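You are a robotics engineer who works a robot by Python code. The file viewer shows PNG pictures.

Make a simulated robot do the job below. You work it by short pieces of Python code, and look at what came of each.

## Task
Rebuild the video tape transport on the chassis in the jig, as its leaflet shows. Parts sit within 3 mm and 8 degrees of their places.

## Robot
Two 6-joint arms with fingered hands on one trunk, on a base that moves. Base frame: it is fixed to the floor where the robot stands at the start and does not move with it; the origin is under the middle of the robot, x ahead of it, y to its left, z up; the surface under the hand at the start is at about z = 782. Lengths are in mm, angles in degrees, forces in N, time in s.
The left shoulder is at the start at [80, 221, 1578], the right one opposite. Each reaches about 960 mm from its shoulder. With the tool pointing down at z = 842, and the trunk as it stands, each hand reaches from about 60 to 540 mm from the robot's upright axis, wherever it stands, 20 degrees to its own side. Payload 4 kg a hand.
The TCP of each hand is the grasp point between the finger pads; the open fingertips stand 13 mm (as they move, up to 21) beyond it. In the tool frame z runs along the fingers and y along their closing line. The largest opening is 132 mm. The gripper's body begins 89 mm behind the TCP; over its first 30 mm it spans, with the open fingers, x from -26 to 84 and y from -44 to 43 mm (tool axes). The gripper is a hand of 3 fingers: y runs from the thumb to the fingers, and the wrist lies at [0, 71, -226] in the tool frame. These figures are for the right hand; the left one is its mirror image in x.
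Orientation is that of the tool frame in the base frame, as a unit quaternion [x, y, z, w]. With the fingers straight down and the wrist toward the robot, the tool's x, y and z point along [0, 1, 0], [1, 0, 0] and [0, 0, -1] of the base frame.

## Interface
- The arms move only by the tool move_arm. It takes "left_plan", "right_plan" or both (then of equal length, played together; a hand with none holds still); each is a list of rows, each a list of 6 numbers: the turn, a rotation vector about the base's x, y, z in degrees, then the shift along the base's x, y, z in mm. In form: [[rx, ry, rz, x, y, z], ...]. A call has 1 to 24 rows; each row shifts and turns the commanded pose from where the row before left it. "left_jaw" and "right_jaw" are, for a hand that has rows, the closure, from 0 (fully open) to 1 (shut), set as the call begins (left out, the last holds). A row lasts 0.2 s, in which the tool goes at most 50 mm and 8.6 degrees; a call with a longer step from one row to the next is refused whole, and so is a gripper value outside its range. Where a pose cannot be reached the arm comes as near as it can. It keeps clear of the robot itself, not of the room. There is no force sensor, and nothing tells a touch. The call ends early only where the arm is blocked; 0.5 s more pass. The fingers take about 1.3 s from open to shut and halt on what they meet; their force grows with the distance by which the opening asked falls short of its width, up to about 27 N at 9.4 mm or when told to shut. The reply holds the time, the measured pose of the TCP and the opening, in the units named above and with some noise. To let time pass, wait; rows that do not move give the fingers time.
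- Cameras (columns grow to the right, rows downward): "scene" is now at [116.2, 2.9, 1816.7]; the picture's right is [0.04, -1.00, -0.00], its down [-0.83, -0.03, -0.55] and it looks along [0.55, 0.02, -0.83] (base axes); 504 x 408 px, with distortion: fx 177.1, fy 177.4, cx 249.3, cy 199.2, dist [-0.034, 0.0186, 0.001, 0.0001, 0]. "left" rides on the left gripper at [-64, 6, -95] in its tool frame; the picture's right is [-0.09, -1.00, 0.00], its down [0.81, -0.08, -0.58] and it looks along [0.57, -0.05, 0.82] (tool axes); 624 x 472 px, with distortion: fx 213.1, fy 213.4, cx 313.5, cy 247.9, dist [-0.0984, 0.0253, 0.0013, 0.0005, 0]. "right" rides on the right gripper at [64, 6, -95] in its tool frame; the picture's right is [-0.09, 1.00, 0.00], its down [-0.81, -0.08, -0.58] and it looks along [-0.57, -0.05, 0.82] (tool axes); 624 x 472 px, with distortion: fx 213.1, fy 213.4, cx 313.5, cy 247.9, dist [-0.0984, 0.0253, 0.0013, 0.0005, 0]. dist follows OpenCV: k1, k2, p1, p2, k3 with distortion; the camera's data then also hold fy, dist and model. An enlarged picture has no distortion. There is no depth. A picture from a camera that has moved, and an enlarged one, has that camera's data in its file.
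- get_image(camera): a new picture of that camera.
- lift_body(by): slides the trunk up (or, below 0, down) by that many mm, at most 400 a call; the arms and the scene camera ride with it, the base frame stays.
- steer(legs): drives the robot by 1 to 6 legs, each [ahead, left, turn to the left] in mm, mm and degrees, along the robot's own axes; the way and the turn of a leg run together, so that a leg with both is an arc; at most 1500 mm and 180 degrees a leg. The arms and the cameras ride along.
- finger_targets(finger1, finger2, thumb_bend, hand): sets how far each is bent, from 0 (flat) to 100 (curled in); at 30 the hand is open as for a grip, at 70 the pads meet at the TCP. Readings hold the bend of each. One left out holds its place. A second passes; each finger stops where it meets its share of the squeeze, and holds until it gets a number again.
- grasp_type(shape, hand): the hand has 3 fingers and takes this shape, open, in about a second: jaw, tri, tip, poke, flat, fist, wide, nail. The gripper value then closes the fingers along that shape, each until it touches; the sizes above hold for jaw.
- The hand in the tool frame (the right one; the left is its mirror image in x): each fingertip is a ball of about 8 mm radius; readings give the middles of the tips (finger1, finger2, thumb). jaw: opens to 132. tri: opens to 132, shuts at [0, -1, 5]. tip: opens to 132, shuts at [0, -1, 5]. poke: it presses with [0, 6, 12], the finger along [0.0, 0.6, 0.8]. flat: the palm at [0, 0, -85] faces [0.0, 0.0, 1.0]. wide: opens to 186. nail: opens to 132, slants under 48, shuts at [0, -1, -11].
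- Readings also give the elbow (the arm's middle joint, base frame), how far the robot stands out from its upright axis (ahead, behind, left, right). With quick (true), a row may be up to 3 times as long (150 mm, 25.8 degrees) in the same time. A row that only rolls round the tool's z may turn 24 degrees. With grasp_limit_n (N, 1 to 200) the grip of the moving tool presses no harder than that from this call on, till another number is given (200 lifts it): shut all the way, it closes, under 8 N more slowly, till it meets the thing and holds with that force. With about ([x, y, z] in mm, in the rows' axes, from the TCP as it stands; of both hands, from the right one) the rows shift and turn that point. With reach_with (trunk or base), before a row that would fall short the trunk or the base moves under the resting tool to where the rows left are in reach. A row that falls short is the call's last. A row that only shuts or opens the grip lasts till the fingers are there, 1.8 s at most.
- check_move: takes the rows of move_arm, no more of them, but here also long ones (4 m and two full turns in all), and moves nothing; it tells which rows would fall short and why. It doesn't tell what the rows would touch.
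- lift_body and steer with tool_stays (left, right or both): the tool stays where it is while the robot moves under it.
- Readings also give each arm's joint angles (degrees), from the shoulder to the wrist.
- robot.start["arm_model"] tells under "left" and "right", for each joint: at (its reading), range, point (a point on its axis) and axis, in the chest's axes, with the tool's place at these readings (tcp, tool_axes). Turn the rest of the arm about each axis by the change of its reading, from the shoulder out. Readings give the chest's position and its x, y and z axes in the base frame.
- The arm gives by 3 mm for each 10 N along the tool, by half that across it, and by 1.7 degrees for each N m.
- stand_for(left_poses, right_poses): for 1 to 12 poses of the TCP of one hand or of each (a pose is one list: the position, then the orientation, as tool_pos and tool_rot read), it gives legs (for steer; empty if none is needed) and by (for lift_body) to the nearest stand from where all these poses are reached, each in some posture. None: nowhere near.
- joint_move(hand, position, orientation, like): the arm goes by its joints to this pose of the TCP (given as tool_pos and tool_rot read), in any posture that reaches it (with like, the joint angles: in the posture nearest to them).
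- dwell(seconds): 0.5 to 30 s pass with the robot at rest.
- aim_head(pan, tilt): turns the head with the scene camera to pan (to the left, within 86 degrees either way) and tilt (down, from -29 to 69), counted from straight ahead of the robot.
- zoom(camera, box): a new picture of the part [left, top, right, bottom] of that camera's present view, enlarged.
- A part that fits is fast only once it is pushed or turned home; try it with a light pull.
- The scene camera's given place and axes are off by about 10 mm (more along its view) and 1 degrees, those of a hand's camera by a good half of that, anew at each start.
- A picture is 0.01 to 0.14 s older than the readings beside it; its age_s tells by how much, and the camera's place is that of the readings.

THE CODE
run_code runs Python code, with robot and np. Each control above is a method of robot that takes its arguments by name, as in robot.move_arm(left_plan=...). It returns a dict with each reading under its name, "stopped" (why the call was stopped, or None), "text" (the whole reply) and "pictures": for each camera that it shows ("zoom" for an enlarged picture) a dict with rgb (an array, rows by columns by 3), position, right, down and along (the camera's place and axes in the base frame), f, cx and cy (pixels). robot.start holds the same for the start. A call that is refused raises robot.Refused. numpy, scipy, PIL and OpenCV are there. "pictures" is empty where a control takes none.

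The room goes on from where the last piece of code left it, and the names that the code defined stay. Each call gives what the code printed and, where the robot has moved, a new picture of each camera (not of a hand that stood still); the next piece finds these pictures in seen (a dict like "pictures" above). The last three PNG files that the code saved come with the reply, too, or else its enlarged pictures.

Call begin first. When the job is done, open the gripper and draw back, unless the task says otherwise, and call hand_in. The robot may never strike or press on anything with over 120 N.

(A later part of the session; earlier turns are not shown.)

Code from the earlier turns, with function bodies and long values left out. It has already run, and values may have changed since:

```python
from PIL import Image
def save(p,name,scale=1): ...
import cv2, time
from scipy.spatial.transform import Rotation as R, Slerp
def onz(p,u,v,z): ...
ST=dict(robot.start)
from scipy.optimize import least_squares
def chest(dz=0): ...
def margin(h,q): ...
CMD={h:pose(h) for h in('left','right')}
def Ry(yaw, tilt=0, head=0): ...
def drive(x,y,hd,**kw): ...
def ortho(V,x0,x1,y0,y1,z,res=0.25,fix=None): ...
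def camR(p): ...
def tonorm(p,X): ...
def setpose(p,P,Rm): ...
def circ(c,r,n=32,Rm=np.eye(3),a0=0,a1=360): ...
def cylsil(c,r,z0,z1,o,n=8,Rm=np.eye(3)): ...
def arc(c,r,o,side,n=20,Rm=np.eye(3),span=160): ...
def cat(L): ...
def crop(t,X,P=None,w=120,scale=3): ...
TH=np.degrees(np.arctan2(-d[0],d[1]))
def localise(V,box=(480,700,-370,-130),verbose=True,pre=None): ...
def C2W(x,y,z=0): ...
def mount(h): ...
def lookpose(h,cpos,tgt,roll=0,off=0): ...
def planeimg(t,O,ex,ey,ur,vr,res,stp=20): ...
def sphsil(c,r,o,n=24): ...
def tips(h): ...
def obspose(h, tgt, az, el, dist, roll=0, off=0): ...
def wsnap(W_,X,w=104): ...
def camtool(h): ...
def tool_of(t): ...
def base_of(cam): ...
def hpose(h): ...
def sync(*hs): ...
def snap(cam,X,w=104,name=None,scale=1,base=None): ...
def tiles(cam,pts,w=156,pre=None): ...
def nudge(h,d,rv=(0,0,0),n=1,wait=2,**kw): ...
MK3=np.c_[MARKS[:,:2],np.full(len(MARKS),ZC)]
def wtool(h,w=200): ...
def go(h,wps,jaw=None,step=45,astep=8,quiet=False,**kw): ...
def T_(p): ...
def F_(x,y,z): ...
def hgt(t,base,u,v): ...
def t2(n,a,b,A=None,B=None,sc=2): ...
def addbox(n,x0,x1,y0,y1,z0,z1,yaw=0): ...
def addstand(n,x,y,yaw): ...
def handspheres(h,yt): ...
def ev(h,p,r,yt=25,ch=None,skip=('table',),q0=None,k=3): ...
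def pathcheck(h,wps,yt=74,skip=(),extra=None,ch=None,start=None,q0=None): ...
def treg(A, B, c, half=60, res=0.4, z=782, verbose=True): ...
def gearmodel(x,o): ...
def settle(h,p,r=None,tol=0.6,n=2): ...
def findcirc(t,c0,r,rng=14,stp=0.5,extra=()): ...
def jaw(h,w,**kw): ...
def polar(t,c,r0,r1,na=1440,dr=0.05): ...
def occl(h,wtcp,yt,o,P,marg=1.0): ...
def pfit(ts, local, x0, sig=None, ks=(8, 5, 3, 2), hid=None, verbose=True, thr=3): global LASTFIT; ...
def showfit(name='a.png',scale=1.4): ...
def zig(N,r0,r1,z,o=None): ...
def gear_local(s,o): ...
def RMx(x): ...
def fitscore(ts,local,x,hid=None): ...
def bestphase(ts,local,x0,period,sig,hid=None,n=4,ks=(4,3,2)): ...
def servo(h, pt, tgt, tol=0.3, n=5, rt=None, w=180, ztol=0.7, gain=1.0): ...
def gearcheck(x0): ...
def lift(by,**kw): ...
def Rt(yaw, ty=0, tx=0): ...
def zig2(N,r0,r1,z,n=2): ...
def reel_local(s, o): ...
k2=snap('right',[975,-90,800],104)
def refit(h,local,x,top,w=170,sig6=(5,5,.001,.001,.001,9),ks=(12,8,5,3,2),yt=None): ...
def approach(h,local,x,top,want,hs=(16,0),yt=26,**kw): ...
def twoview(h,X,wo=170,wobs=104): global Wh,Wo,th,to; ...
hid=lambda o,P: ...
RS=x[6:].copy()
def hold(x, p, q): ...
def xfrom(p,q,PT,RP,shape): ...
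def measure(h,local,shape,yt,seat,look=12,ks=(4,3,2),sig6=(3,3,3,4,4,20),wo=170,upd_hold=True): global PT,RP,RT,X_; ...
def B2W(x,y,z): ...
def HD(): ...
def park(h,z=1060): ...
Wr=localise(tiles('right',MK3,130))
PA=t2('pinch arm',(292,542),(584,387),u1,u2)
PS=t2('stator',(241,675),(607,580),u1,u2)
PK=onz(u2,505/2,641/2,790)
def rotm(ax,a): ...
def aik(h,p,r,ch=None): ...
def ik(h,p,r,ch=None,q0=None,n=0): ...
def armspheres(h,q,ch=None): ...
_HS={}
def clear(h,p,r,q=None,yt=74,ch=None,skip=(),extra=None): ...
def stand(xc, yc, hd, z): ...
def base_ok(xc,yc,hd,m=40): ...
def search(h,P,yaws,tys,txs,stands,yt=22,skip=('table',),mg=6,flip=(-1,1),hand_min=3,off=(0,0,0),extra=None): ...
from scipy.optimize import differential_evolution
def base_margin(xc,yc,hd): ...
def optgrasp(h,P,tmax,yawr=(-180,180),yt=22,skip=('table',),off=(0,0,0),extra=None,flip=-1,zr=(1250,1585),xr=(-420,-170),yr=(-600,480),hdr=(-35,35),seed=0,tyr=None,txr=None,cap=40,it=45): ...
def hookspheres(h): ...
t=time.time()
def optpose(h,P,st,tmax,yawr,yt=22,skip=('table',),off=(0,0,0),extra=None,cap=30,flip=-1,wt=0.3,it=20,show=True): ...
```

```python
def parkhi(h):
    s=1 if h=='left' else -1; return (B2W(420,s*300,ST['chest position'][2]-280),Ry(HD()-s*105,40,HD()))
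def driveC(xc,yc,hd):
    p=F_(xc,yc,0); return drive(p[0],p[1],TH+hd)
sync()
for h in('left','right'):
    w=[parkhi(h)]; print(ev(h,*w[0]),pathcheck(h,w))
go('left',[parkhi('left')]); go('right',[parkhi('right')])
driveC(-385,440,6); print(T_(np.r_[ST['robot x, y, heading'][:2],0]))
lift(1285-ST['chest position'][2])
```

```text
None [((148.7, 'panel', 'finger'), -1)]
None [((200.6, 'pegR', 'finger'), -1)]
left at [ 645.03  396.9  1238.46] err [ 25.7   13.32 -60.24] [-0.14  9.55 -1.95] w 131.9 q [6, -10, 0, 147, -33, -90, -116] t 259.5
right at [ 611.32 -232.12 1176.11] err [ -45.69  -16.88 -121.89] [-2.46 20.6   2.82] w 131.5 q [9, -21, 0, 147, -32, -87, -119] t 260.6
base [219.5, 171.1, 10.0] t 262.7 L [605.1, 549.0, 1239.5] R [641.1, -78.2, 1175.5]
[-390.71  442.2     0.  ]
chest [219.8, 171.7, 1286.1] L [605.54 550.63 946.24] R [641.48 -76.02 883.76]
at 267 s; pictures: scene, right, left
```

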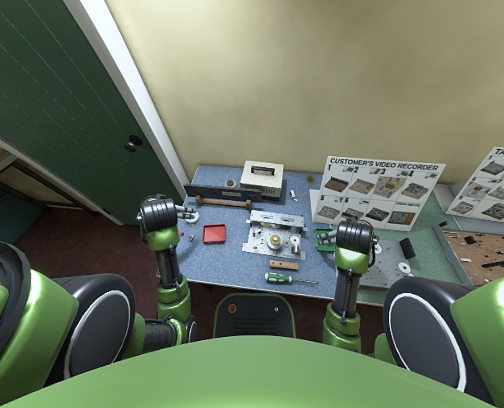

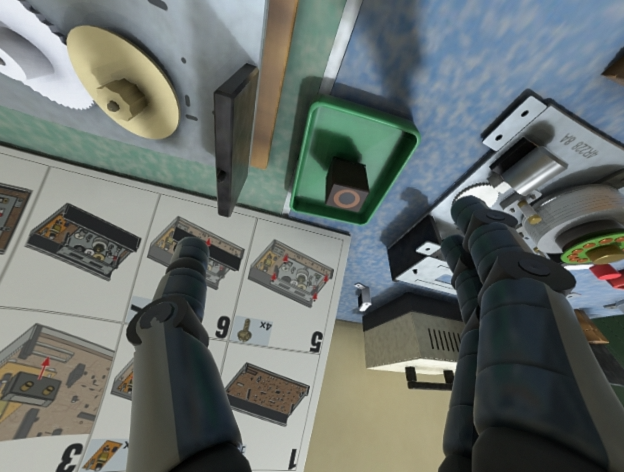

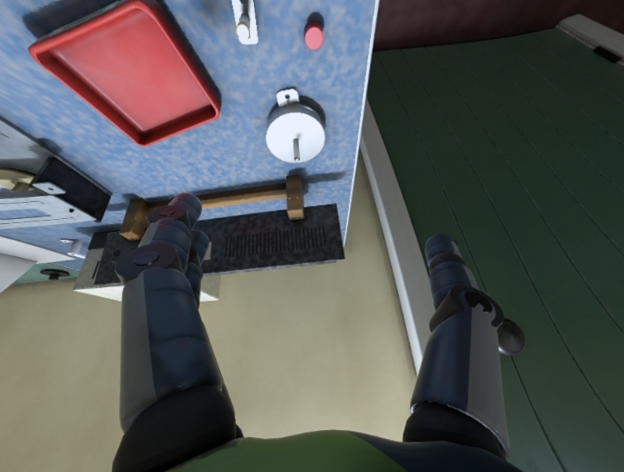

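```python
sync(); print(clear('right',*CMD['right'],ST['right_joint angles'])[:4], T_(tips('right')[2]))
_go=go
def go(h,wps,jaw=None,step=45,astep=8,quiet=False,yt=74,minc=4,skip=('table',),extra=None,**kw):
    pc=pathcheck(h,wps,yt,skip,extra)
    if min(c[1] for c in pc)<1 or min(c[0][0] for c in pc)<minc: raise RuntimeError('path refused %s'%pc)
    r=_go(h,wps,jaw,step,astep,quiet,**kw); e=np.linalg.norm(hpose(h)[0]-CMD[h][0])
    if not quiet: print('   clearance',min(c[0] for c in pc))
    if e>8: sync(h); raise RuntimeError('fell short by %.0f'%e)
    return r
p,q=CMD['right']
go('right',[(p+[30,0,60],None)],minc=-5)
Wr=localise(tiles('right',MK3,160))
save(wsnap(Wr,C2W(0,100,25),200),'a.png',1.4)
```

```text
[(15.7, 'wL', 'finger'), (32.3, 'pegL', 'finger'), (35.2, 'other', 'finger'), (57.9, 'gtray', 'finger')] [ 43.93  98.84 885.78]
Traceback (most recent call last):
  File "code93", line 12, in <module>
    go('right',[(p+[30,0,60],None)],minc=-5)
    ~~^^^^^^^^^^^^^^^^^^^^^^^^^^^^^^^^^^^^^^
  File "code93", line 6, in go
    if min(c[1] for c in pc)<1 or min(c[0][0] for c in pc)<minc: raise RuntimeError('path refused %s'%pc)
                                                                 ^^^^^^^^^^^^^^^^^^^^^^^^^^^^^^^^^^^^^^^^
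RuntimeError: path refused [((31.8, 'wL', 'finger'), -1)]
at 267 s; pictures: none, as the robot has not moved
```

```python
print(ST['right_joint angles'],aik('right',p,q))
for d in ([30,20,20],[50,40,30],[60,80,50],[40,60,30]):
    print(d,aik('right',p+d,q)[0],clear('right',p+d,q)[:2])
```

```text
[8.7, -21.3, 0.0, 146.7, -32.2, -87.2, -119.5] [array([   8.24,  -20.41,    0.  ,  145.88,  -32.56,  -87.75, -119.34]), array([  8.24, -20.41,   0.  , 145.88, 147.44,  87.76,  60.66])]
[30, 20, 20] [   3.62  -12.7     0.    143.94  -35.45  -94.55 -119.57] [(41.4, 'other', 'finger'), (47.0, 'wL', 'finger')]
[50, 40, 30] [  -0.29   -7.85    0.    141.66  -38.02  -98.32 -118.8 ] [(47.2, 'other', 'finger'), (64.7, 's1board', 'finger')]
[60, 80, 50] [  -8.02   -2.43    0.    140.46  -43.33 -105.01 -117.46] [(63.5, 's1board', 'finger'), (67.2, 'other', 'finger')]
[40, 60, 30] [  -5.12   -8.7     0.    142.46  -40.92 -100.5  -116.05] [(47.2, 'other', 'finger'), (72.2, 's1board', 'finger')]
at 267 s; pictures: none, as the robot has not moved
```

```python
r0=q
_go('right',[(p+[60,80,50],None)])
Wr=localise(tiles('right',MK3,160))
rs=Rt(94,-6,3)
w=[(F_(150,340,960),Ry(100,20,4)),(F_(290,310,900),rs),(F_(352,250,862),rs)]
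print(pathcheck('right',w,30))
```

```text
right at [699.6    4.72 932.91] err [-1.88  0.74 -0.85] [-0.12 -0.01 -0.02] w 131.5 q [-8, -3, 0, 142, -43, -105, -118] t 268.2
Traceback (most recent call last):
  File "code95", line 4, in <module>
    Wr=localise(tiles('right',MK3,160))
                ~~~~~^^^^^^^^^^^^^^^^^
  File "code50", line 23, in tiles
    lo=np.maximum(uv.min(0)-8,0); hi=np.minimum(uv.max(0)+8,[Ww,Hh])
                  ~~~~~~^^^
ValueError: zero-size array to reduction operation minimum which has no identity
at 268 s; pictures: scene, right
```

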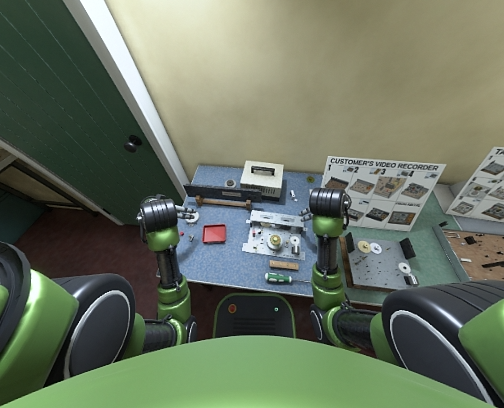

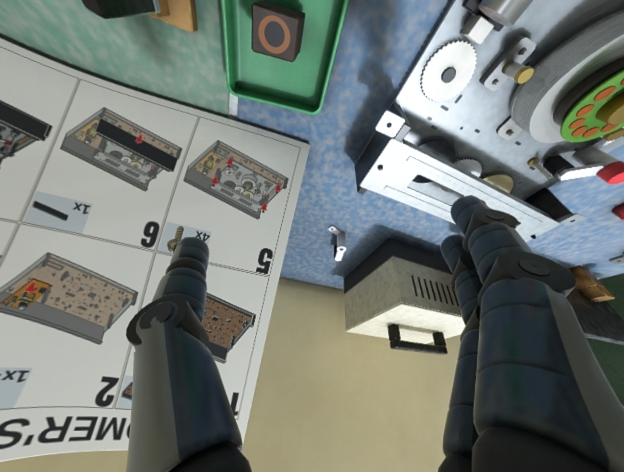

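```python
sync(); jaw('right',36); rs=Rt(94,-6,3)
w=[(F_(110,320,950),Ry(110,25,4)),(F_(230,315,930),Ry(105,18,4)),(F_(335,315,900),Rt(98,-12,3)),(F_(350,270,860),rs),(F_(354,230,850),rs)]
print(pathcheck('right',w,26))
```

```text
ask 36 w 35.4 [[11.4, 25.6, 4.9], [-12.1, 26.3, 4.6], [-0.2, -26.0, 4.3]]
[((54.5, 'driver', 'upper'), 3), ((14.3, 's1board', 'finger'), 3), ((19.5, 'box', 'finger'), 6), ((26.8, 'box', 'finger'), 11), ((27.4, 'wall', 'palm'), 15)]
at 270 s; pictures: scene, right
```

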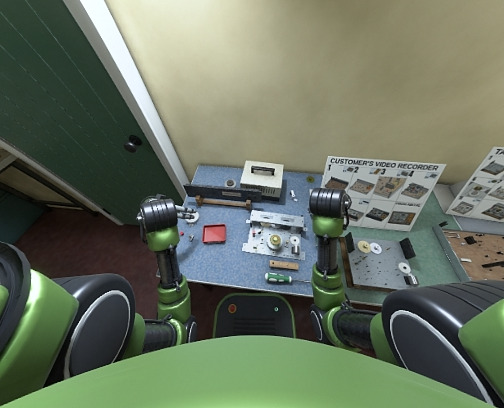

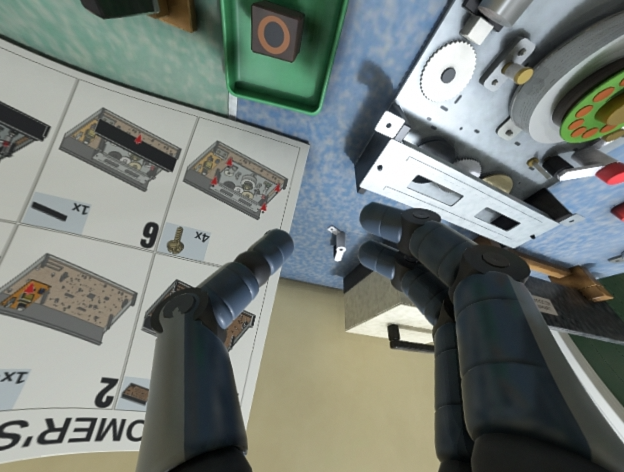

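```python
w=[(F_(120,325,950),Ry(112,28,4)),(F_(230,325,935),Ry(108,22,4)),(F_(335,320,912),Rt(98,-12,3))]
print(pathcheck('right',w,26))
go('right',w[:2],yt=26,step=30); pa1=snap('right',PA-[0,0,10],130); save(pa1,'a.png',1.3)
go('right',w[2:],yt=26,step=20); pa2=snap('right',PA-[0,0,10],130); save(pa2,'b.png',1.3)
s1=snap('right',PS,104); save(s1,'c.png',1.3)
```

```text
[((56.4, 'driver', 'upper'), 7), ((24.4, 's1board', 'finger'), 7), ((19.9, 'box', 'finger'), 8)]
right at [849.25  96.82 934.02] err [ 2.47  0.18 -0.98] [ 0.13  0.15 -0.03] w 35.3 q [-15, 20, 0, 110, -50, -106, -100] t 272.7
   clearance (24.4, 's1board', 'finger')
right at [952.83 100.03 912.67] err [0.96 1.19 0.67] [-0.12 -0.11  0.01] w 35.3 q [-10, 39, 0, 76, -47, -107, -91] t 274.5
   clearance (19.9, 'box', 'finger')
at 275 s; pictures: scene, right, a.png, b.png, c.png
```

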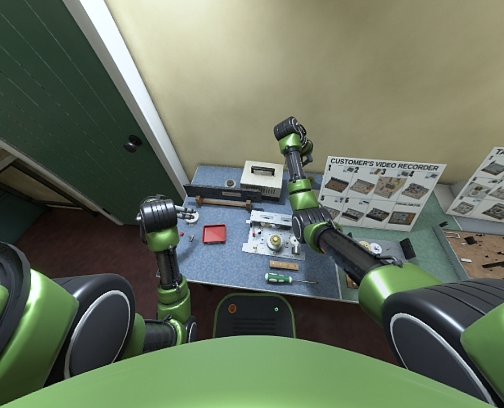

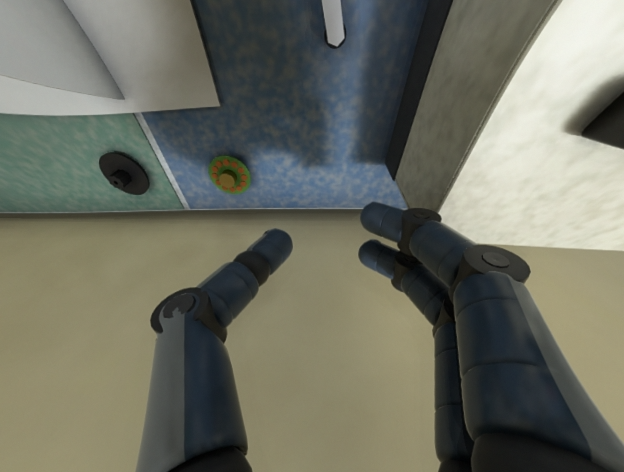

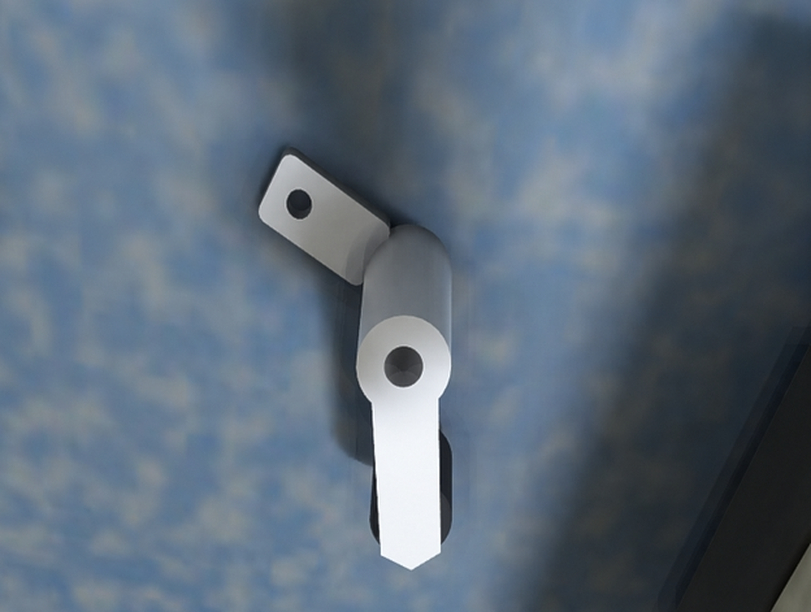

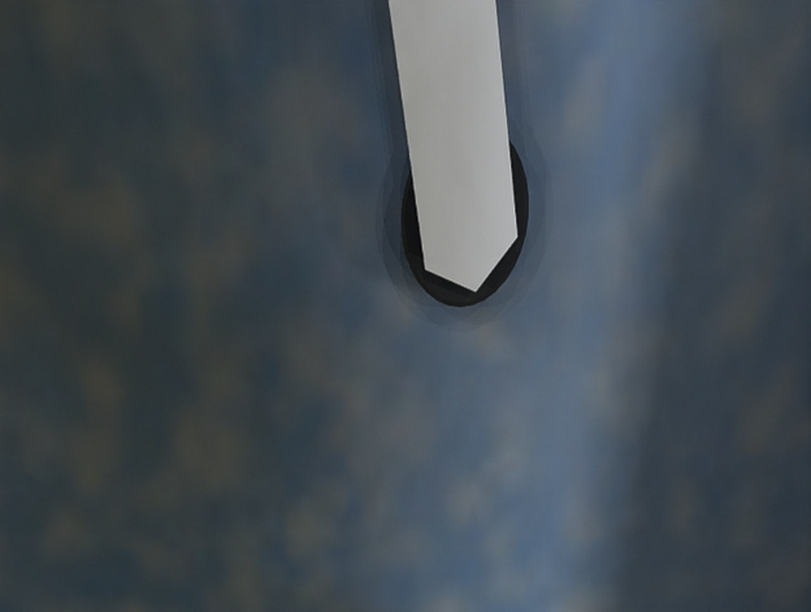

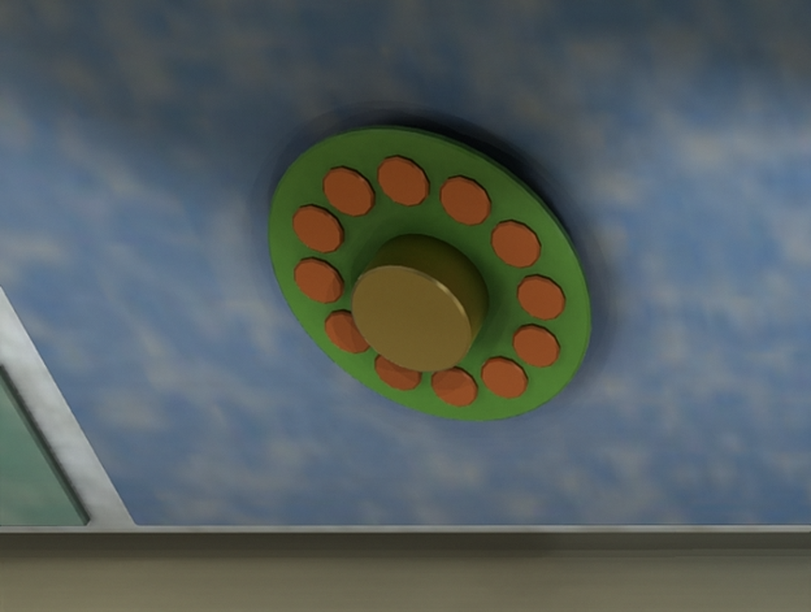

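```python
w=[(F_(350,275,865),rs),(F_(356,226,845),rs)]; go('right',w,yt=26,step=15)
s2=snap('right',PS-[0,0,5],130)
def stator_local(s,o):
    # s = hub top, hub r, disc top, disc r, coil ring radius, coil top
    L=[circ([0,0,s[0]],s[1],28),circ([0,0,s[2]],s[3],56),arc([0,0,s[2]],s[1],o,'near',10,span=120)]+cylsil([0,0,0],s[1],s[2]+2,s[0]-1,o,3)
    for a in np.radians(np.arange(12)*30):
        c=np.array([s[4]*np.cos(a),s[4]*np.sin(a),s[5]]); u=(o-c)/(o[2]-c[2]); P,T=circ(c,3.3,6)
        L.append((P,T))
    return cat(L)
c=findcirc(s2,[PS[0],PS[1],790],21,8); print(c)
x=pfit([s2],lambda s,o:cat([circ([0,0,s[0]],s[1],28),circ([0,0,s[2]],s[3],56),arc([0,0,s[2]],s[1],o,'near',10,span=120)]),[c[0],c[1],782,0,0,0,17,8,8,21],[5,5,.001,.001,.001,.001,9,9,.001,9],ks=(16,10,6,3,2)); showfit()
save(snap('right',PK,104),'b.png',1.3)
```

```text
right at [980.46   7.54 844.52] err [ 1.21  1.05 -0.48] [ 0.2  -0.07  0.28] w 35.3 q [-1, 43, 0, 58, -44, -98, -89] t 276.8
   clearance (24.5, 's1board', 'fore')
[980.88   7.81 790.  ]
pose [981.08   5.71 782.     0.     0.    -0.    19.45   7.97   8.    20.79] sd [0.09 0.09 0.   0.   0.   0.  ] n [35] med px 0.52 inl 0.60
at 277 s; pictures: scene, right, a.png, b.png
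```

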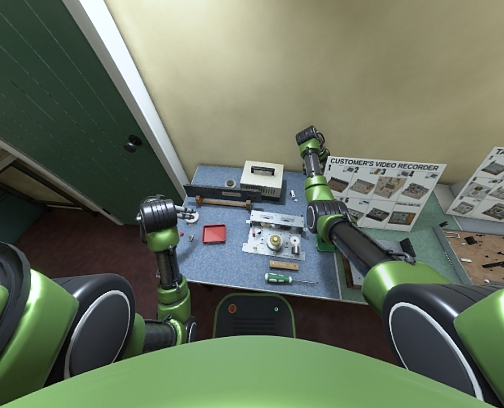

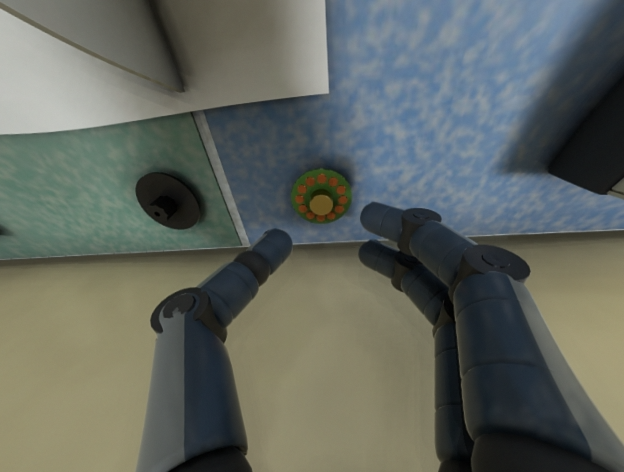

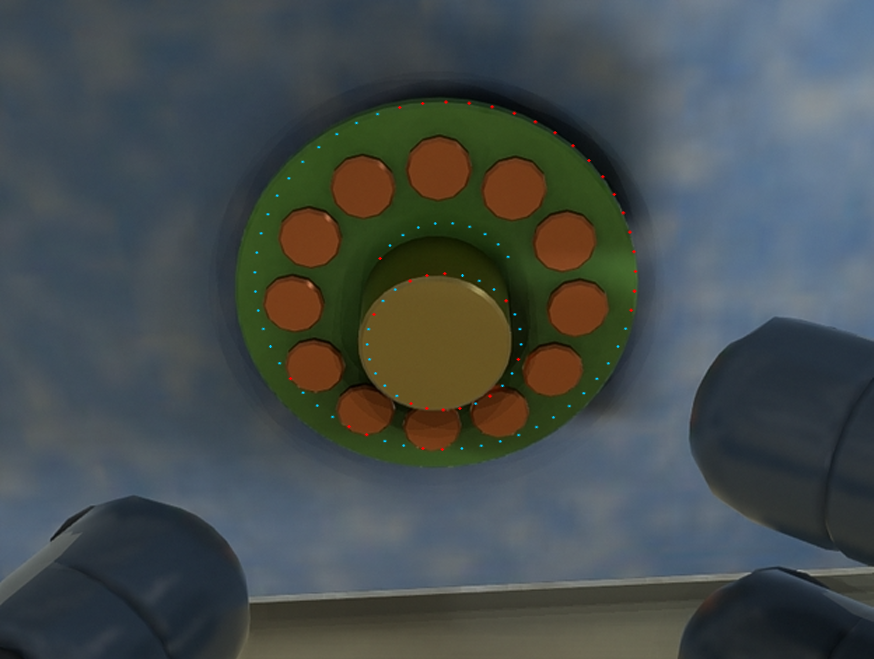

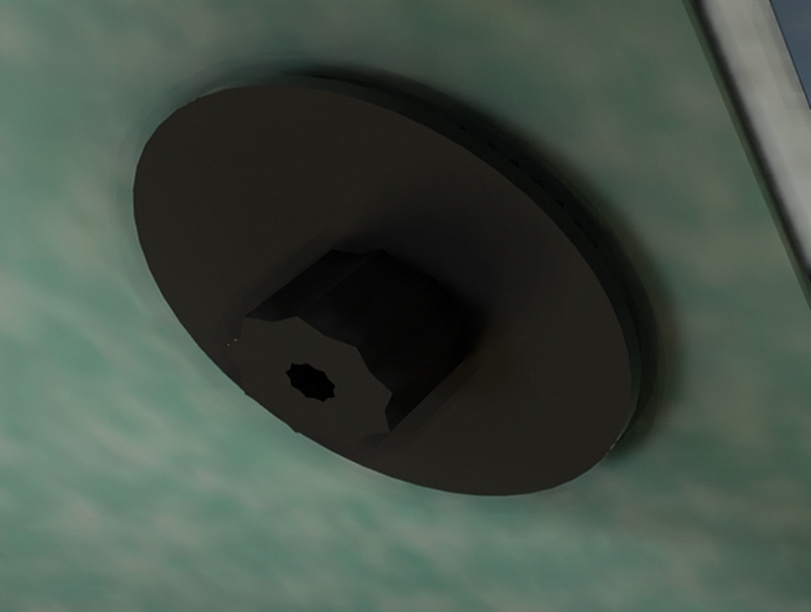

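```python
def st_simple(s,o): return cat([circ([0,0,s[0]],s[1],28),circ([0,0,s[2]],s[3],56),arc([0,0,s[2]],s[1],o,'near',10,span=120)])
def imgctr(t,pts,z):
    P=np.array([onz(t,u,v,z) for u,v in pts]); A_=np.c_[2*P[:,:2],np.ones(len(P))]; s=np.linalg.lstsq(A_,(P[:,:2]**2).sum(1),rcond=None)[0]; return np.r_[s[:2],z],np.sqrt(s[2]+s[0]**2+s[1]**2)
for t,pts in ((s2,np.array([(236,285),(440,102),(637,283),(432,467)])/1.4),(s1,np.array([(269,235),(385,131),(591,325),(480,420)])/1.3),(k2,np.array([(329,345),(395,321),(457,340),(425,362)])/1.2)):
    c,r_=imgctr(t,pts,788); print(c,r_)
    x=pfit([t],st_simple,[c[0],c[1],782,0,0,0,16,8,6,r_],[5,5,.001,.001,.001,.001,9,9,.001,9],ks=(8,5,3,2) if t is not k2 else (4,3,2),thr=1)
    if t is s2: xs=x.copy(); showfit()
Image.fromarray(np.clip(crop(k2,x[:3]+[0,0,8],st_simple(x[6:],k2['position']-x[:3])[0]+x[:3],150,6)*1.8,0,255).astype(np.uint8)).save('b.png')
```

```text
[983.52   4.84 788.  ] 22.38161852891779
pose [983.45   4.75 782.     0.     0.    -0.    15.6    8.13   6.    22.4 ] sd [0.04 0.03 0.   0.   0.   0.  ] n [91] med px 0.17 inl 0.90
[985.72   2.98 788.  ] 22.181161597179628
pose [985.65   2.76 782.     0.    -0.     0.    15.49   8.05   6.    22.31] sd [0.04 0.04 0.   0.   0.   0.  ] n [94] med px 0.15 inl 0.93
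[986.06  21.68 788.  ] 23.602226108079417
pose [985.95  21.33 782.     0.    -0.    -0.    15.68   8.09   6.    22.74] sd [0.16 0.28 0.   0.   0.   0.  ] n [89] med px 0.34 inl 0.93
at 277 s; pictures: a.png, b.png
```

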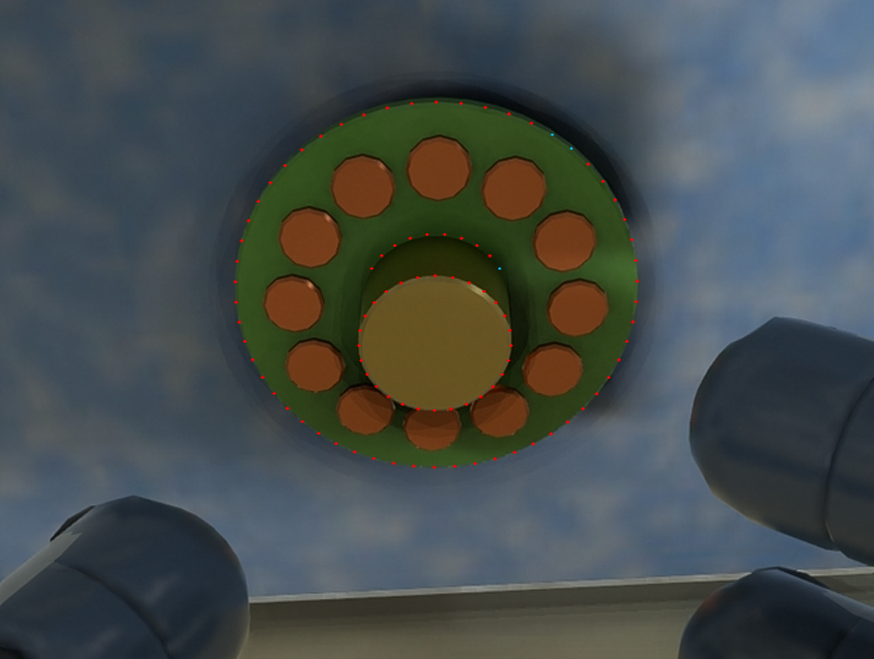

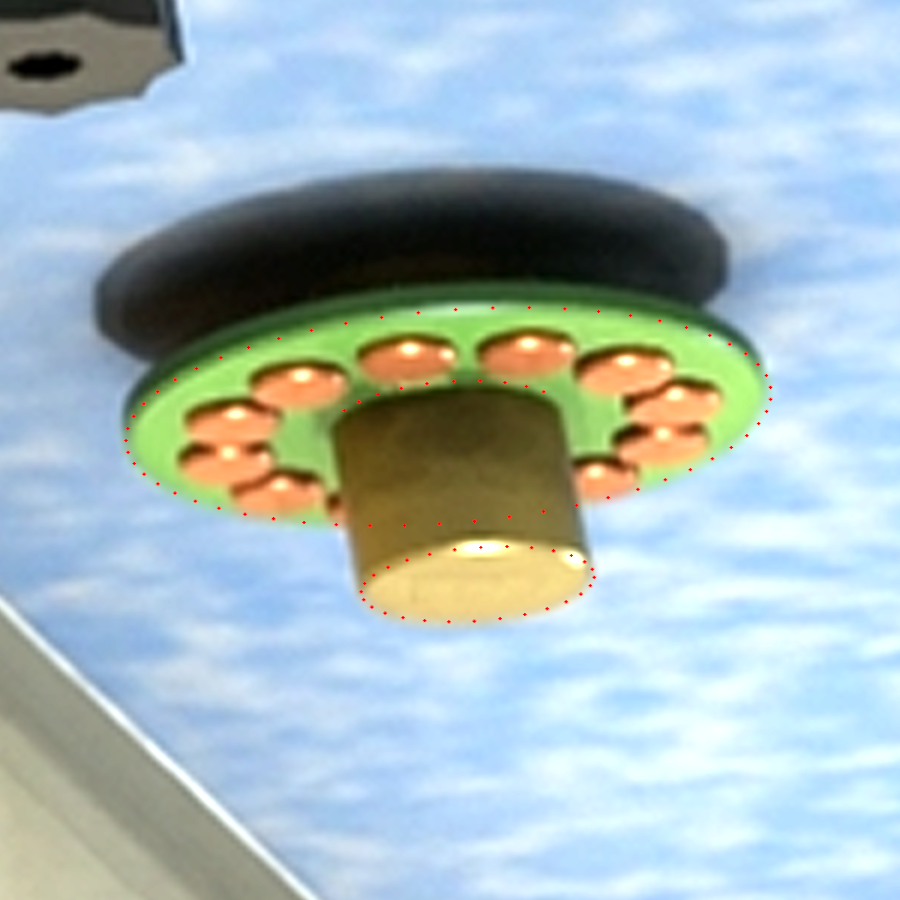

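```python
_pfit=pfit
THR=[1.0]
def pfit(ts,local,x0,sig=None,ks=(8,5,3,2),hid=None,verbose=True,thr=None): return _pfit(ts,local,x0,sig,ks,hid,verbose,thr or THR[0])
SS=np.array([18.3,7.97,8.8,21.97]); c,_=imgctr(s2,np.array([(236,285),(440,102),(637,283),(432,467)])/1.4,790.8)
xs=pfit([s2],st_simple,np.r_[c[:2],782,0,0,0,SS],[5,5,2,.001,.001,.001]+[.001]*4,(5,3,2))
for r_ in (Rt(94,-3,0),Rt(94,-3.5,1),Rt(98,-3.5,0),Rt(90,-3.5,0)): print(ev('right',np.r_[xs[:2],797.5],r_,yt=36,skip=('table','stator')))
```

```text
pose [981.98   4.76 781.9    0.     0.    -0.    18.3    7.97   8.8   21.97] sd [0.09 0.03 0.17 0.   0.   0.  ] n [92] med px 0.24 inl 0.90
([0, 47, 0, 44, -40, -92, -84], [(13.9, 's1board', 'fore'), (16.6, 'wall', 'palm'), (46.2, 's1base', 'finger')])
([0, 46, 0, 44, -41, -92, -84], [(17.0, 's1board', 'fore'), (17.6, 'wall', 'palm'), (46.1, 's1base', 'finger')])
([0, 45, 0, 47, -40, -90, -88], [(11.9, 's1board', 'fore'), (16.2, 'wall', 'palm'), (43.6, 's1base', 'finger')])
([0, 48, 0, 42, -40, -94, -80], [(15.1, 's1board', 'fore'), (15.3, 'wall', 'wrist'), (48.7, 's1base', 'finger')])
at 277 s; pictures: none, as the robot has not moved
```

```python
rs=Rt(93,-3.5,0.7); jaw('right',58); sync('right')
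go('right',[(np.r_[xs[:2],828],rs)],yt=36,step=8,skip=('table','stator'))
xs,p,q,pt=approach('right',st_simple,xs,8.8,[0,0.7,7.0],hs=(14,0),yt=37,sig6=(5,5,1,.001,.001,.001),w=190); showfit(); print(p,tips('right'))
```

```text
ask 58 w 57.0 [[12.1, 36.8, 5.2], [-12.2, 36.3, 4.6], [-0.1, -37.2, 4.3]]
right at [982.05   4.41 827.73] err [ 0.07 -0.34 -0.27] [ 0.07  0.19 -0.09] w 57.3 q [0, 45, 0, 52, -41, -97, -87] t 278.7
   clearance (15.1, 's1board', 'fore')
pose [983.53   4.24 781.28  -0.     0.    -0.    18.3    7.97   8.8   21.97] sd [0.12 0.04 0.21 0.   0.   0.  ] n [94] med px 0.21 inl 0.89
 top in tool [ 0.71  0.17 37.67]
pose [984.     4.39 781.28  -0.     0.    -0.    18.3    7.97   8.8   21.97] sd [0.11 0.04 0.17 0.   0.   0.  ] n [93] med px 0.23 inl 0.88
 top in tool [ 1.34  1.01 20.72]
pose [982.89   4.66 781.87  -0.     0.    -0.    18.3    7.97   8.8   21.97] sd [0.1  0.04 0.13 0.   0.   0.  ] n [94] med px 0.24 inl 0.86
 top in tool [-0.14  0.55  7.47]
[982.32   4.15 798.13] [[969.35  38.98 790.43]
 [993.56  39.76 792.49]
 [985.16 -34.67 793.57]]
at 281 s; pictures: scene, right, a.png
```

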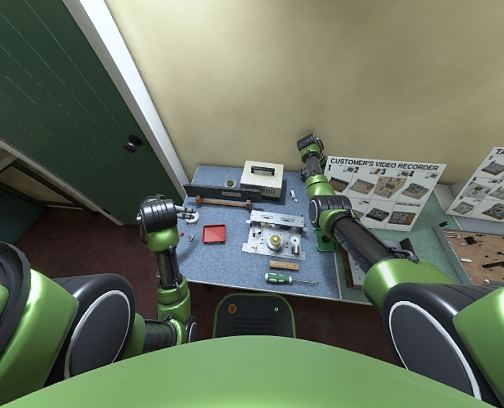

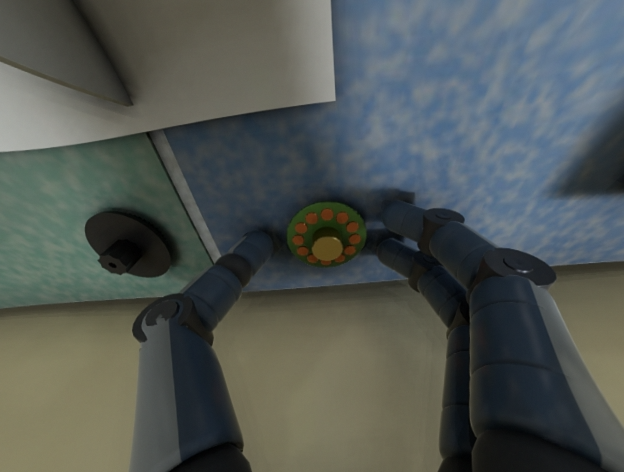

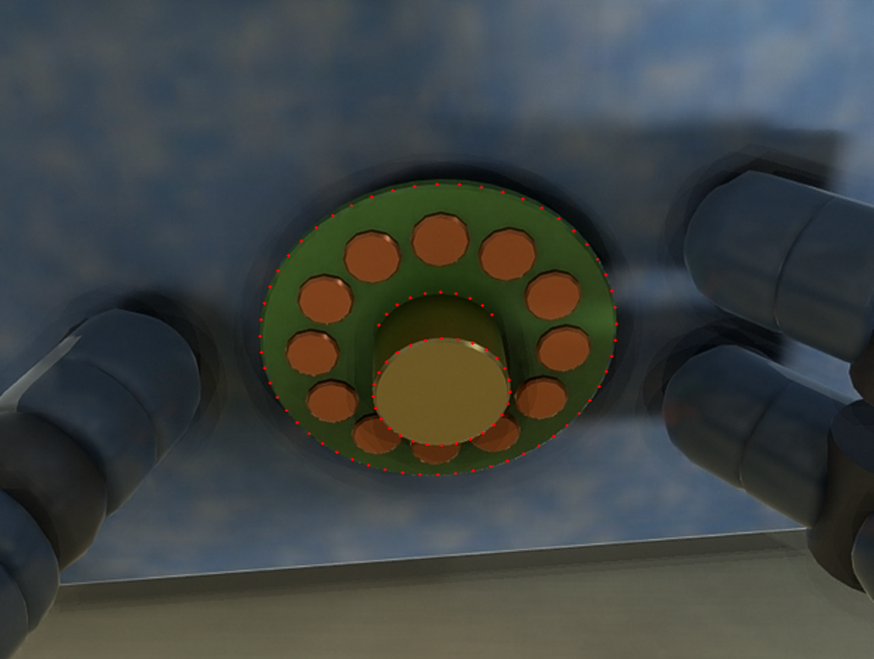

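```python
nudge('right',np.array([0,0,-0.6]))
jaw('right',45,grasp_limit_n=8); jaw('right',36)
a=snap('right',xs[:3]+[0,0,8],190)
nudge('right',np.array([0,0,21.]),n=3); print(ST['right_fingertips'],ST['right_gripper_width'])
x=xs.copy(); x[2]+=21; x,p,q,pt=refit('right',st_simple,x,8.8,sig6=(5,5,5,5,5,.001),yt=28,w=190); showfit(); save(a,'b.png',1.4)
```

```text
ask 45 w 44.9 [[12.0, 30.5, 5.6], [-11.6, 30.5, 5.9], [0.4, -32.0, 4.4]]
ask 36 w 36.9 [[12.0, 25.9, 5.0], [-11.7, 27.0, 4.9], [0.0, -25.8, 2.6]]
[[12.0, 25.9, 5.0], [-11.7, 27.0, 4.9], [-0.5, -26.8, 4.0]] 35.6
pose [982.04   4.4  805.71  -1.58  -0.36  -0.    18.3    7.97   8.8   21.97] sd [0.4  0.14 0.43 0.62 0.45 0.  ] n [36] med px 0.61 inl 0.75
 top in tool [-0.42  1.68  2.18]
at 285 s; pictures: scene, right, a.png, b.png
```

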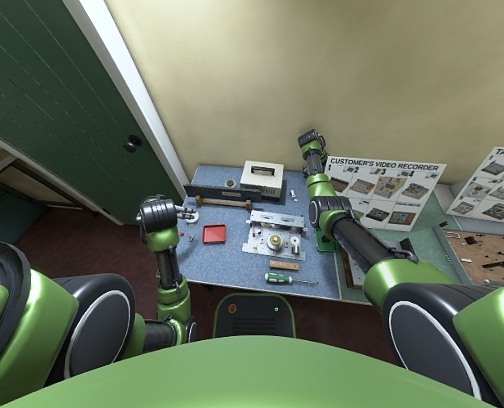

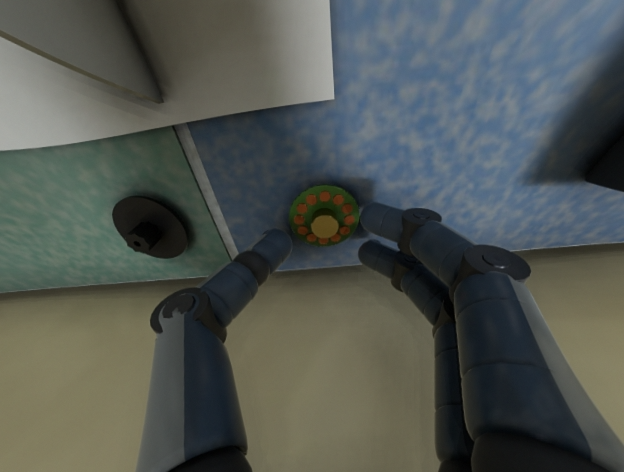

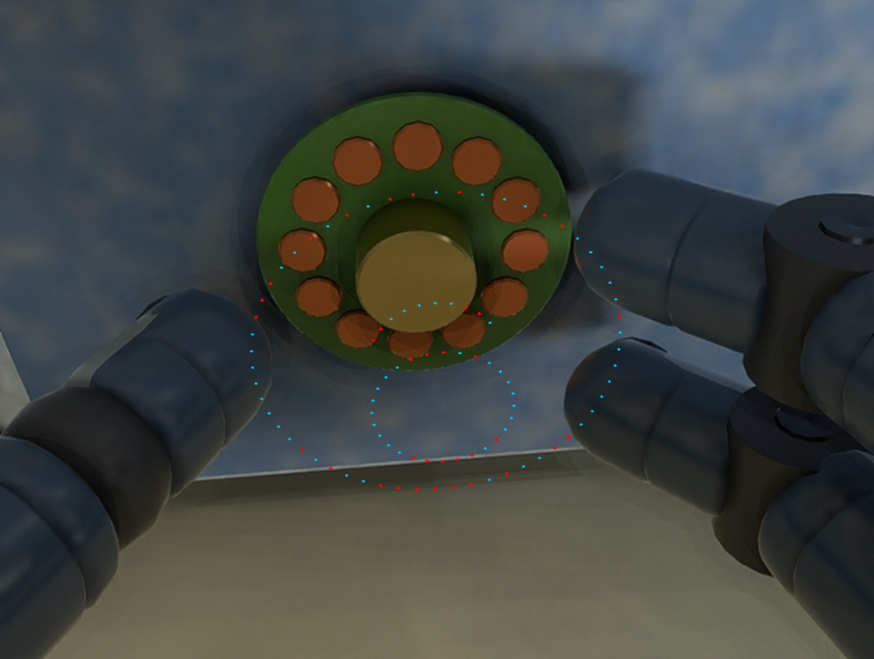

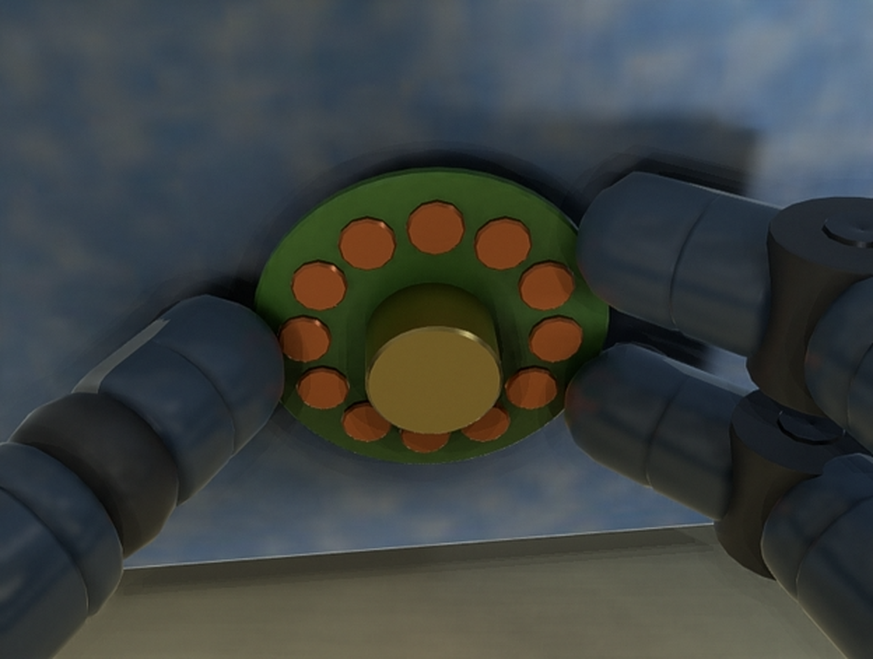

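```python
def treg(A,B,c,excl=35,half=90,res=0.4,z=782,verbose=True,okf=None):
    for it in range(2):
        box=(c[0]-half,c[0]+half,c[1]-half,c[1]+half); a0=ortho(A,*box,z,res); b0=ortho(B,*box,z,res)
        f_=lambda im:(lambda g:(cv2.GaussianBlur(g,(0,0),0.6/res)-cv2.GaussianBlur(g,(0,0),2.2/res))/(cv2.GaussianBlur(g,(0,0),2.2/res)+5))(im.astype(np.float32).mean(2))
        a=f_(a0); b=f_(b0); w=int(7/res); S=int((6 if it==0 else 1.2)/res)+1; M_=[]
        for i in range(w+S,a.shape[0]-w-S,w):
            for j in range(w+S,a.shape[1]-w-S,w):
                X=np.array([box[1]-i*res,box[3]-j*res,z])
                if np.linalg.norm(X[:2]-c[:2])<excl+8 or T_(X)[0]>398 or (okf and not okf(X)): continue
                if a0[i-w-6:i+w+6,j-w-6:j+w+6].sum(2).min(initial=999)<20 or b0[i-w-S:i+w+S,j-w-S:j+w+S].sum(2).min()<20: continue
                pa=a[i-w:i+w,j-w:j+w]
                if np.abs(pa).max()>6*np.median(np.abs(pa)): continue
                m=cv2.matchTemplate(b[i-w-S:i+w+S,j-w-S:j+w+S],pa,cv2.TM_CCOEFF_NORMED); v,u=np.unravel_index(m.argmax(),m.shape)
                if m.max()<0.85 or not(0<v<2*S and 0<u<2*S): continue
                dv=0.5*(m[v-1,u]-m[v+1,u])/(m[v-1,u]-2*m[v,u]+m[v+1,u]); du=0.5*(m[v,u-1]-m[v,u+1])/(m[v,u-1]-2*m[v,u]+m[v,u+1])
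                M_.append([X[0],X[1],box[1]-(i+v+dv-S)*res,box[3]-(j+u+du-S)*res])
        M_=np.array(M_)
        if len(M_)<4: print('treg: too few',len(M_)); return None
        X=np.c_[M_[:,:2],np.full(len(M_),z)]; n=tonorm(B,np.c_[M_[:,2:],np.full(len(M_),z)]); P0=B['position']; R0_=camR(B); dist=np.linalg.norm(X.mean(0)-P0)
        def f(x):
            cc=(X-P0-x[:3])@(R.from_rotvec(x[3:],degrees=True).as_matrix()@R0_); return np.r_[((cc[:,:2]/cc[:,2:]-n)*dist/0.08).ravel(),x[:3]/3,x[3:]/0.05]
        x0=np.r_[np.median(M_[:,:2]-M_[:,2:],0),0,0,0,0]
        s=least_squares(f,x0,loss='cauchy',f_scale=3); x=s.x
        B=setpose(B,P0+x[:3],R.from_rotvec(x[3:],degrees=True).as_matrix()@R0_)
        if verbose and it==0: print('treg',len(M_),x,'med',round(np.median(np.abs(s.fun[:-6]))*0.08,3))
    return B
s3=snap('right',xs[:3]+[0,0,8],260)
c=np.r_[xs[:2],782]; s1r=treg(s3,s1,c); s2r=treg(s3,s2,c)
ts=[t for t in (s3,s1r,s2r) if t is not None]
x0=pfit([s3],st_simple,np.r_[findcirc(s3,[c[0],c[1],790.8],22,8)[:2],782,0,0,0,SS],[5,5,.001,.001,.001,.001]+[.001]*4,(5,3,2))
x=pfit(ts[1:],st_simple,np.r_[x0[:2],782,0,0,0,SS],[5,5,.001,.001,.001,.001,5,5,5,5],(14,8,5,3,2)); showfit()
```

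```text
treg: too few 0
treg: too few 0
pose [980.57   3.04 782.     0.     0.    -0.    18.3    7.97   8.8   21.97] sd [0.1  0.12 0.   0.   0.   0.  ] n [94] med px 0.76 inl 0.76
pose [980.57   3.04 782.     0.     0.     0.    18.3    7.97   8.8   21.97] sd [5. 5. 0. 0. 0. 0.] n [] med px nan inl nan
Traceback (most recent call last):
  File "code103", line 32, in <module>
    x=pfit(ts[1:],st_simple,np.r_[x0[:2],782,0,0,0,SS],[5,5,.001,.001,.001,.001,5,5,5,5],(14,8,5,3,2)); showfit()
                                                                                                        ~~~~~~~^^
  File "code62", line 28, in showfit
    Hh=max(i.shape[0] for i in ims); ims=[np.pad(i,((0,Hh-i.shape[0]),(0,0),(0,0))) for i in ims]
ValueError: max() iterable argument is empty
at 285 s; pictures: 1078_zoom.png
```

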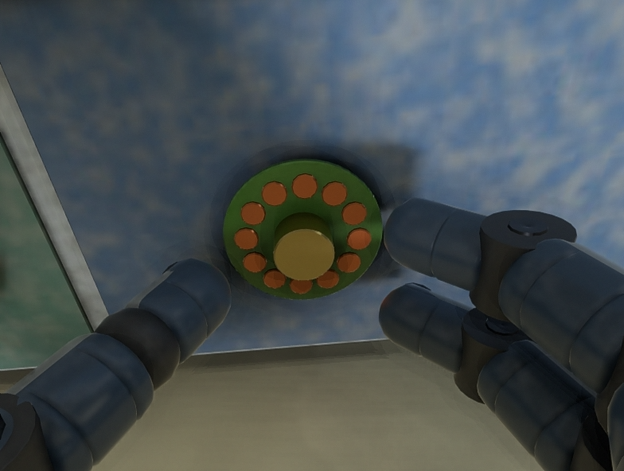

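```python
RS0=RS-[1.05,0,0,1.05,0,1.05]   # origin at the reel's true bottom
def reel_top(s,o): return cat([zig2(9,s[1],s[2],s[0]),circ([0,0,s[3]],s[4],60)])
kk=snap('right',PK,130); s4=snap('right',xs[:3]+[0,0,8],150)
ck=findcirc(kk,[PK[0],PK[1],789.5],25.28,12)
xk=bestphase([kk],reel_top,np.r_[ck[:2],782,0,0,0,RS0],40,[5,5,3,.001,.001,50]+[.001]*6,n=8,ks=(6,4,2)); xk=pfit([kk],reel_top,xk,[5,5,3,.001,.001,50]+[.001]*6,(3,2))
dzc=782-xk[2]; s4c=setpose(s4,s4['position']+[0,0,dzc],camR(s4)); xk[2]=782
ck2=findcirc(k2,[xk[0],xk[1],789.5],25.28,20,1); xk2=pfit([k2],reel_top,np.r_[ck2[:2],xk[2:]],[5,5,.001,.001,.001,2]+[.001]*6,(3,2,2))
d1=xk2[:3]-k2['position']; d2=xk[:3]-k2['position']; rot=R.align_vectors([d2],[d1])[0]; print('k2 rot',rot.as_rotvec(degrees=True))
k2c=setpose(k2,k2['position'],rot.as_matrix()@camR(k2))
for zt in (6,8,10):
    c4=findcirc(s4c,[981,3,782+zt],22*(1+(8.8-zt)/120),8); a=pfit([s4c],st_simple,np.r_[c4[:2],782,0,0,0,zt+9.5,8,zt,22],[5,5,.001,.001,.001,.001,2,2,.001,2],(8,5,3,2),verbose=False)
    c2=findcirc(k2c,[981,3,782+zt],22.3,25,1); b=pfit([k2c],st_simple,np.r_[c2[:2],782,0,0,0,zt+9.5,8,zt,22],[5,9,.001,.001,.001,.001,2,2,.001,2],(4,3,2),verbose=False)
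    print(zt,a[[0,1,6,7,9]],b[[0,1,6,7,9]])
Image.new('RGB',(8,8)).save('a.png')
```

```text
pose [ 985.34 -116.4   780.69   -0.     -0.     10.05   21.95    6.99    8.12    7.47   25.28    4.92] sd [0.07 0.13 0.13 0.   0.   1.88] n [71] med px 0.14 inl 0.86
pose [ 987.34 -106.76  782.      0.     -0.      9.6    21.95    6.99    8.12    7.47   25.28    4.92] sd [0.14 0.24 0.   0.   0.   2.19] n [89] med px 0.57 inl 0.88
k2 rot [-0.4   0.08  0.03]
6 [983.06   3.1   15.58   8.15  22.51] [980.5  -21.04  15.39   8.28  21.13]
8 [981.87   3.03  17.42   8.01  22.13] [982.47  -1.15  17.31   7.74  21.68]
10 [980.68   2.97  19.26   7.88  21.75] [981.49  -8.13  19.19   7.65  21.41]
at 285 s; pictures: a.png
```

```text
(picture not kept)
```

```python
SS=np.array([17.2,8.06,7.6,22.2]); jaw('right',56)
xs=np.r_[982.1,3.0,780.7,0,0,0,SS]
xs,p,q,pt=approach('right',st_simple,xs,7.6,[0,0.7,6.6],hs=(0,),yt=37,sig6=(5,5,2,.001,.001,.001),w=190); print(p)
e=q.inv().apply(pt-p)-[0,0.7,6.6]
if np.abs(e).max()>0.6: nudge('right',q.apply(e)*0.8)
jaw('right',43,grasp_limit_n=8); jaw('right',31)
a=snap('right',xs[:3]+[0,0,8],190)
nudge('right',np.array([0,0,9.]),n=3); print(ST['right_fingertips'],ST['right_gripper_width'])
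b=snap('right',xs[:3]+[0,0,17],190); Image.fromarray(np.clip(np.hstack([a['rgb'],b['rgb']])*1.5,0,255).astype(np.uint8)).save('a.png')
```

```text
ask 56 w 54.9 [[12.1, 35.9, 5.4], [-12.2, 35.3, 5.7], [-0.6, -36.3, 4.1]]
pose [982.12   3.03 780.57  -0.     0.    -0.    17.2    8.06   7.6   22.2 ] sd [0.12 0.04 0.19 0.   0.   0.  ] n [94] med px 0.20 inl 0.88
 top in tool [ 1.22  0.24 28.61]
pose [983.48   1.21 781.66  -0.    -0.    -0.    17.2    8.06   7.6   22.2 ] sd [0.09 0.04 0.13 0.   0.   0.  ] n [93] med px 0.20 inl 0.87
 top in tool [ 0.42 -0.26  8.3 ]
[983.37   1.53 797.56]
ask 43 w 46.3 [[12.3, 35.7, 5.2], [-11.9, 30.0, 5.0], [0.1, -31.2, 4.4]]
ask 31 w 38.6 [[11.4, 30.4, 4.9], [-11.4, 25.9, 5.1], [0.0, -24.8, 4.4]]
[[12.4, 24.0, 4.8], [-12.0, 23.3, 5.7], [0.2, -23.7, 3.9]] 29.8
at 291 s; pictures: scene, right, a.png
```

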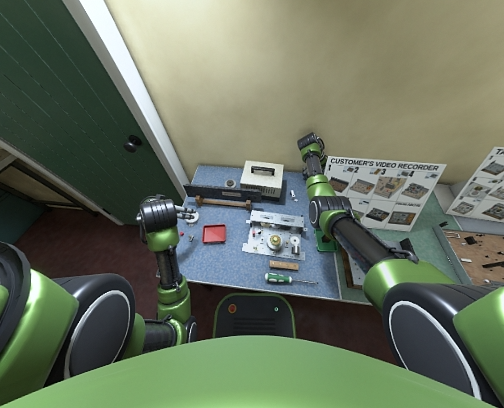

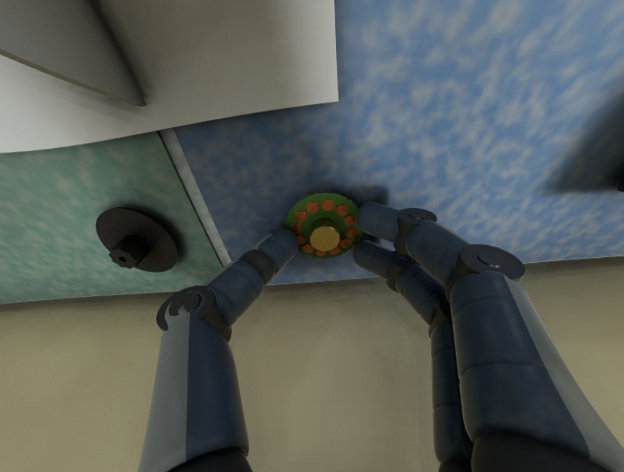

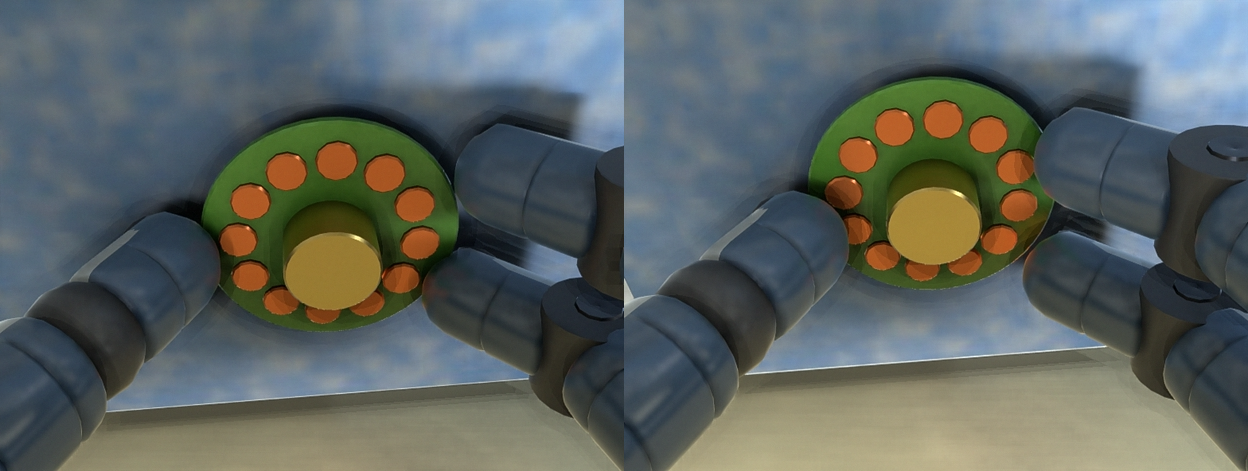

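```python
jaw('right',40); nudge('right',np.array([0,0,10.]),n=2)
t=snap('right',xs[:3]+[0,0,8],170); c=findcirc(t,[xs[0],xs[1],789.6],22.2,8); xs[:3]=[c[0],c[1],782]
xs,p,q,pt=refit('right',st_simple,xs,17.2,sig6=(5,5,2,3,3,.001),yt=28,ks=(6,3,2)); xs[3:5]=0
d=pt+[0,0,3]-q.apply([0,2.2,4.4])-p; nudge('right',d,n=2); jaw('right',20)
xs,p,q,pt=refit('right',st_simple,xs,17.2,sig6=(5,5,2,.001,.001,.001),yt=18,ks=(6,3,2)); showfit()
```

```text
ask 40 w 38.7 [[11.8, 27.7, 4.2], [-12.3, 27.4, 4.8], [0.3, -28.8, 3.3]]
pose [981.27   2.23 781.87  -0.11   0.02  -0.    17.2    8.06   7.6   22.2 ] sd [0.15 0.06 0.2  0.27 0.23 0.  ] n [93] med px 0.28 inl 0.85
 top in tool [ 1.39 -0.16 14.29]
ask 20 w 20.0 [[12.5, 16.7, 4.9], [-11.7, 16.3, 5.1], [0.5, -17.1, 3.2]]
pose [980.13   2.56 782.51   0.    -0.    -0.    17.2    8.06   7.6   22.2 ] sd [0.2  0.08 0.35 0.   0.   0.  ] n [49] med px 0.70 inl 0.55
 top in tool [0.42 2.22 6.31]
at 295 s; pictures: scene, right, a.png
```

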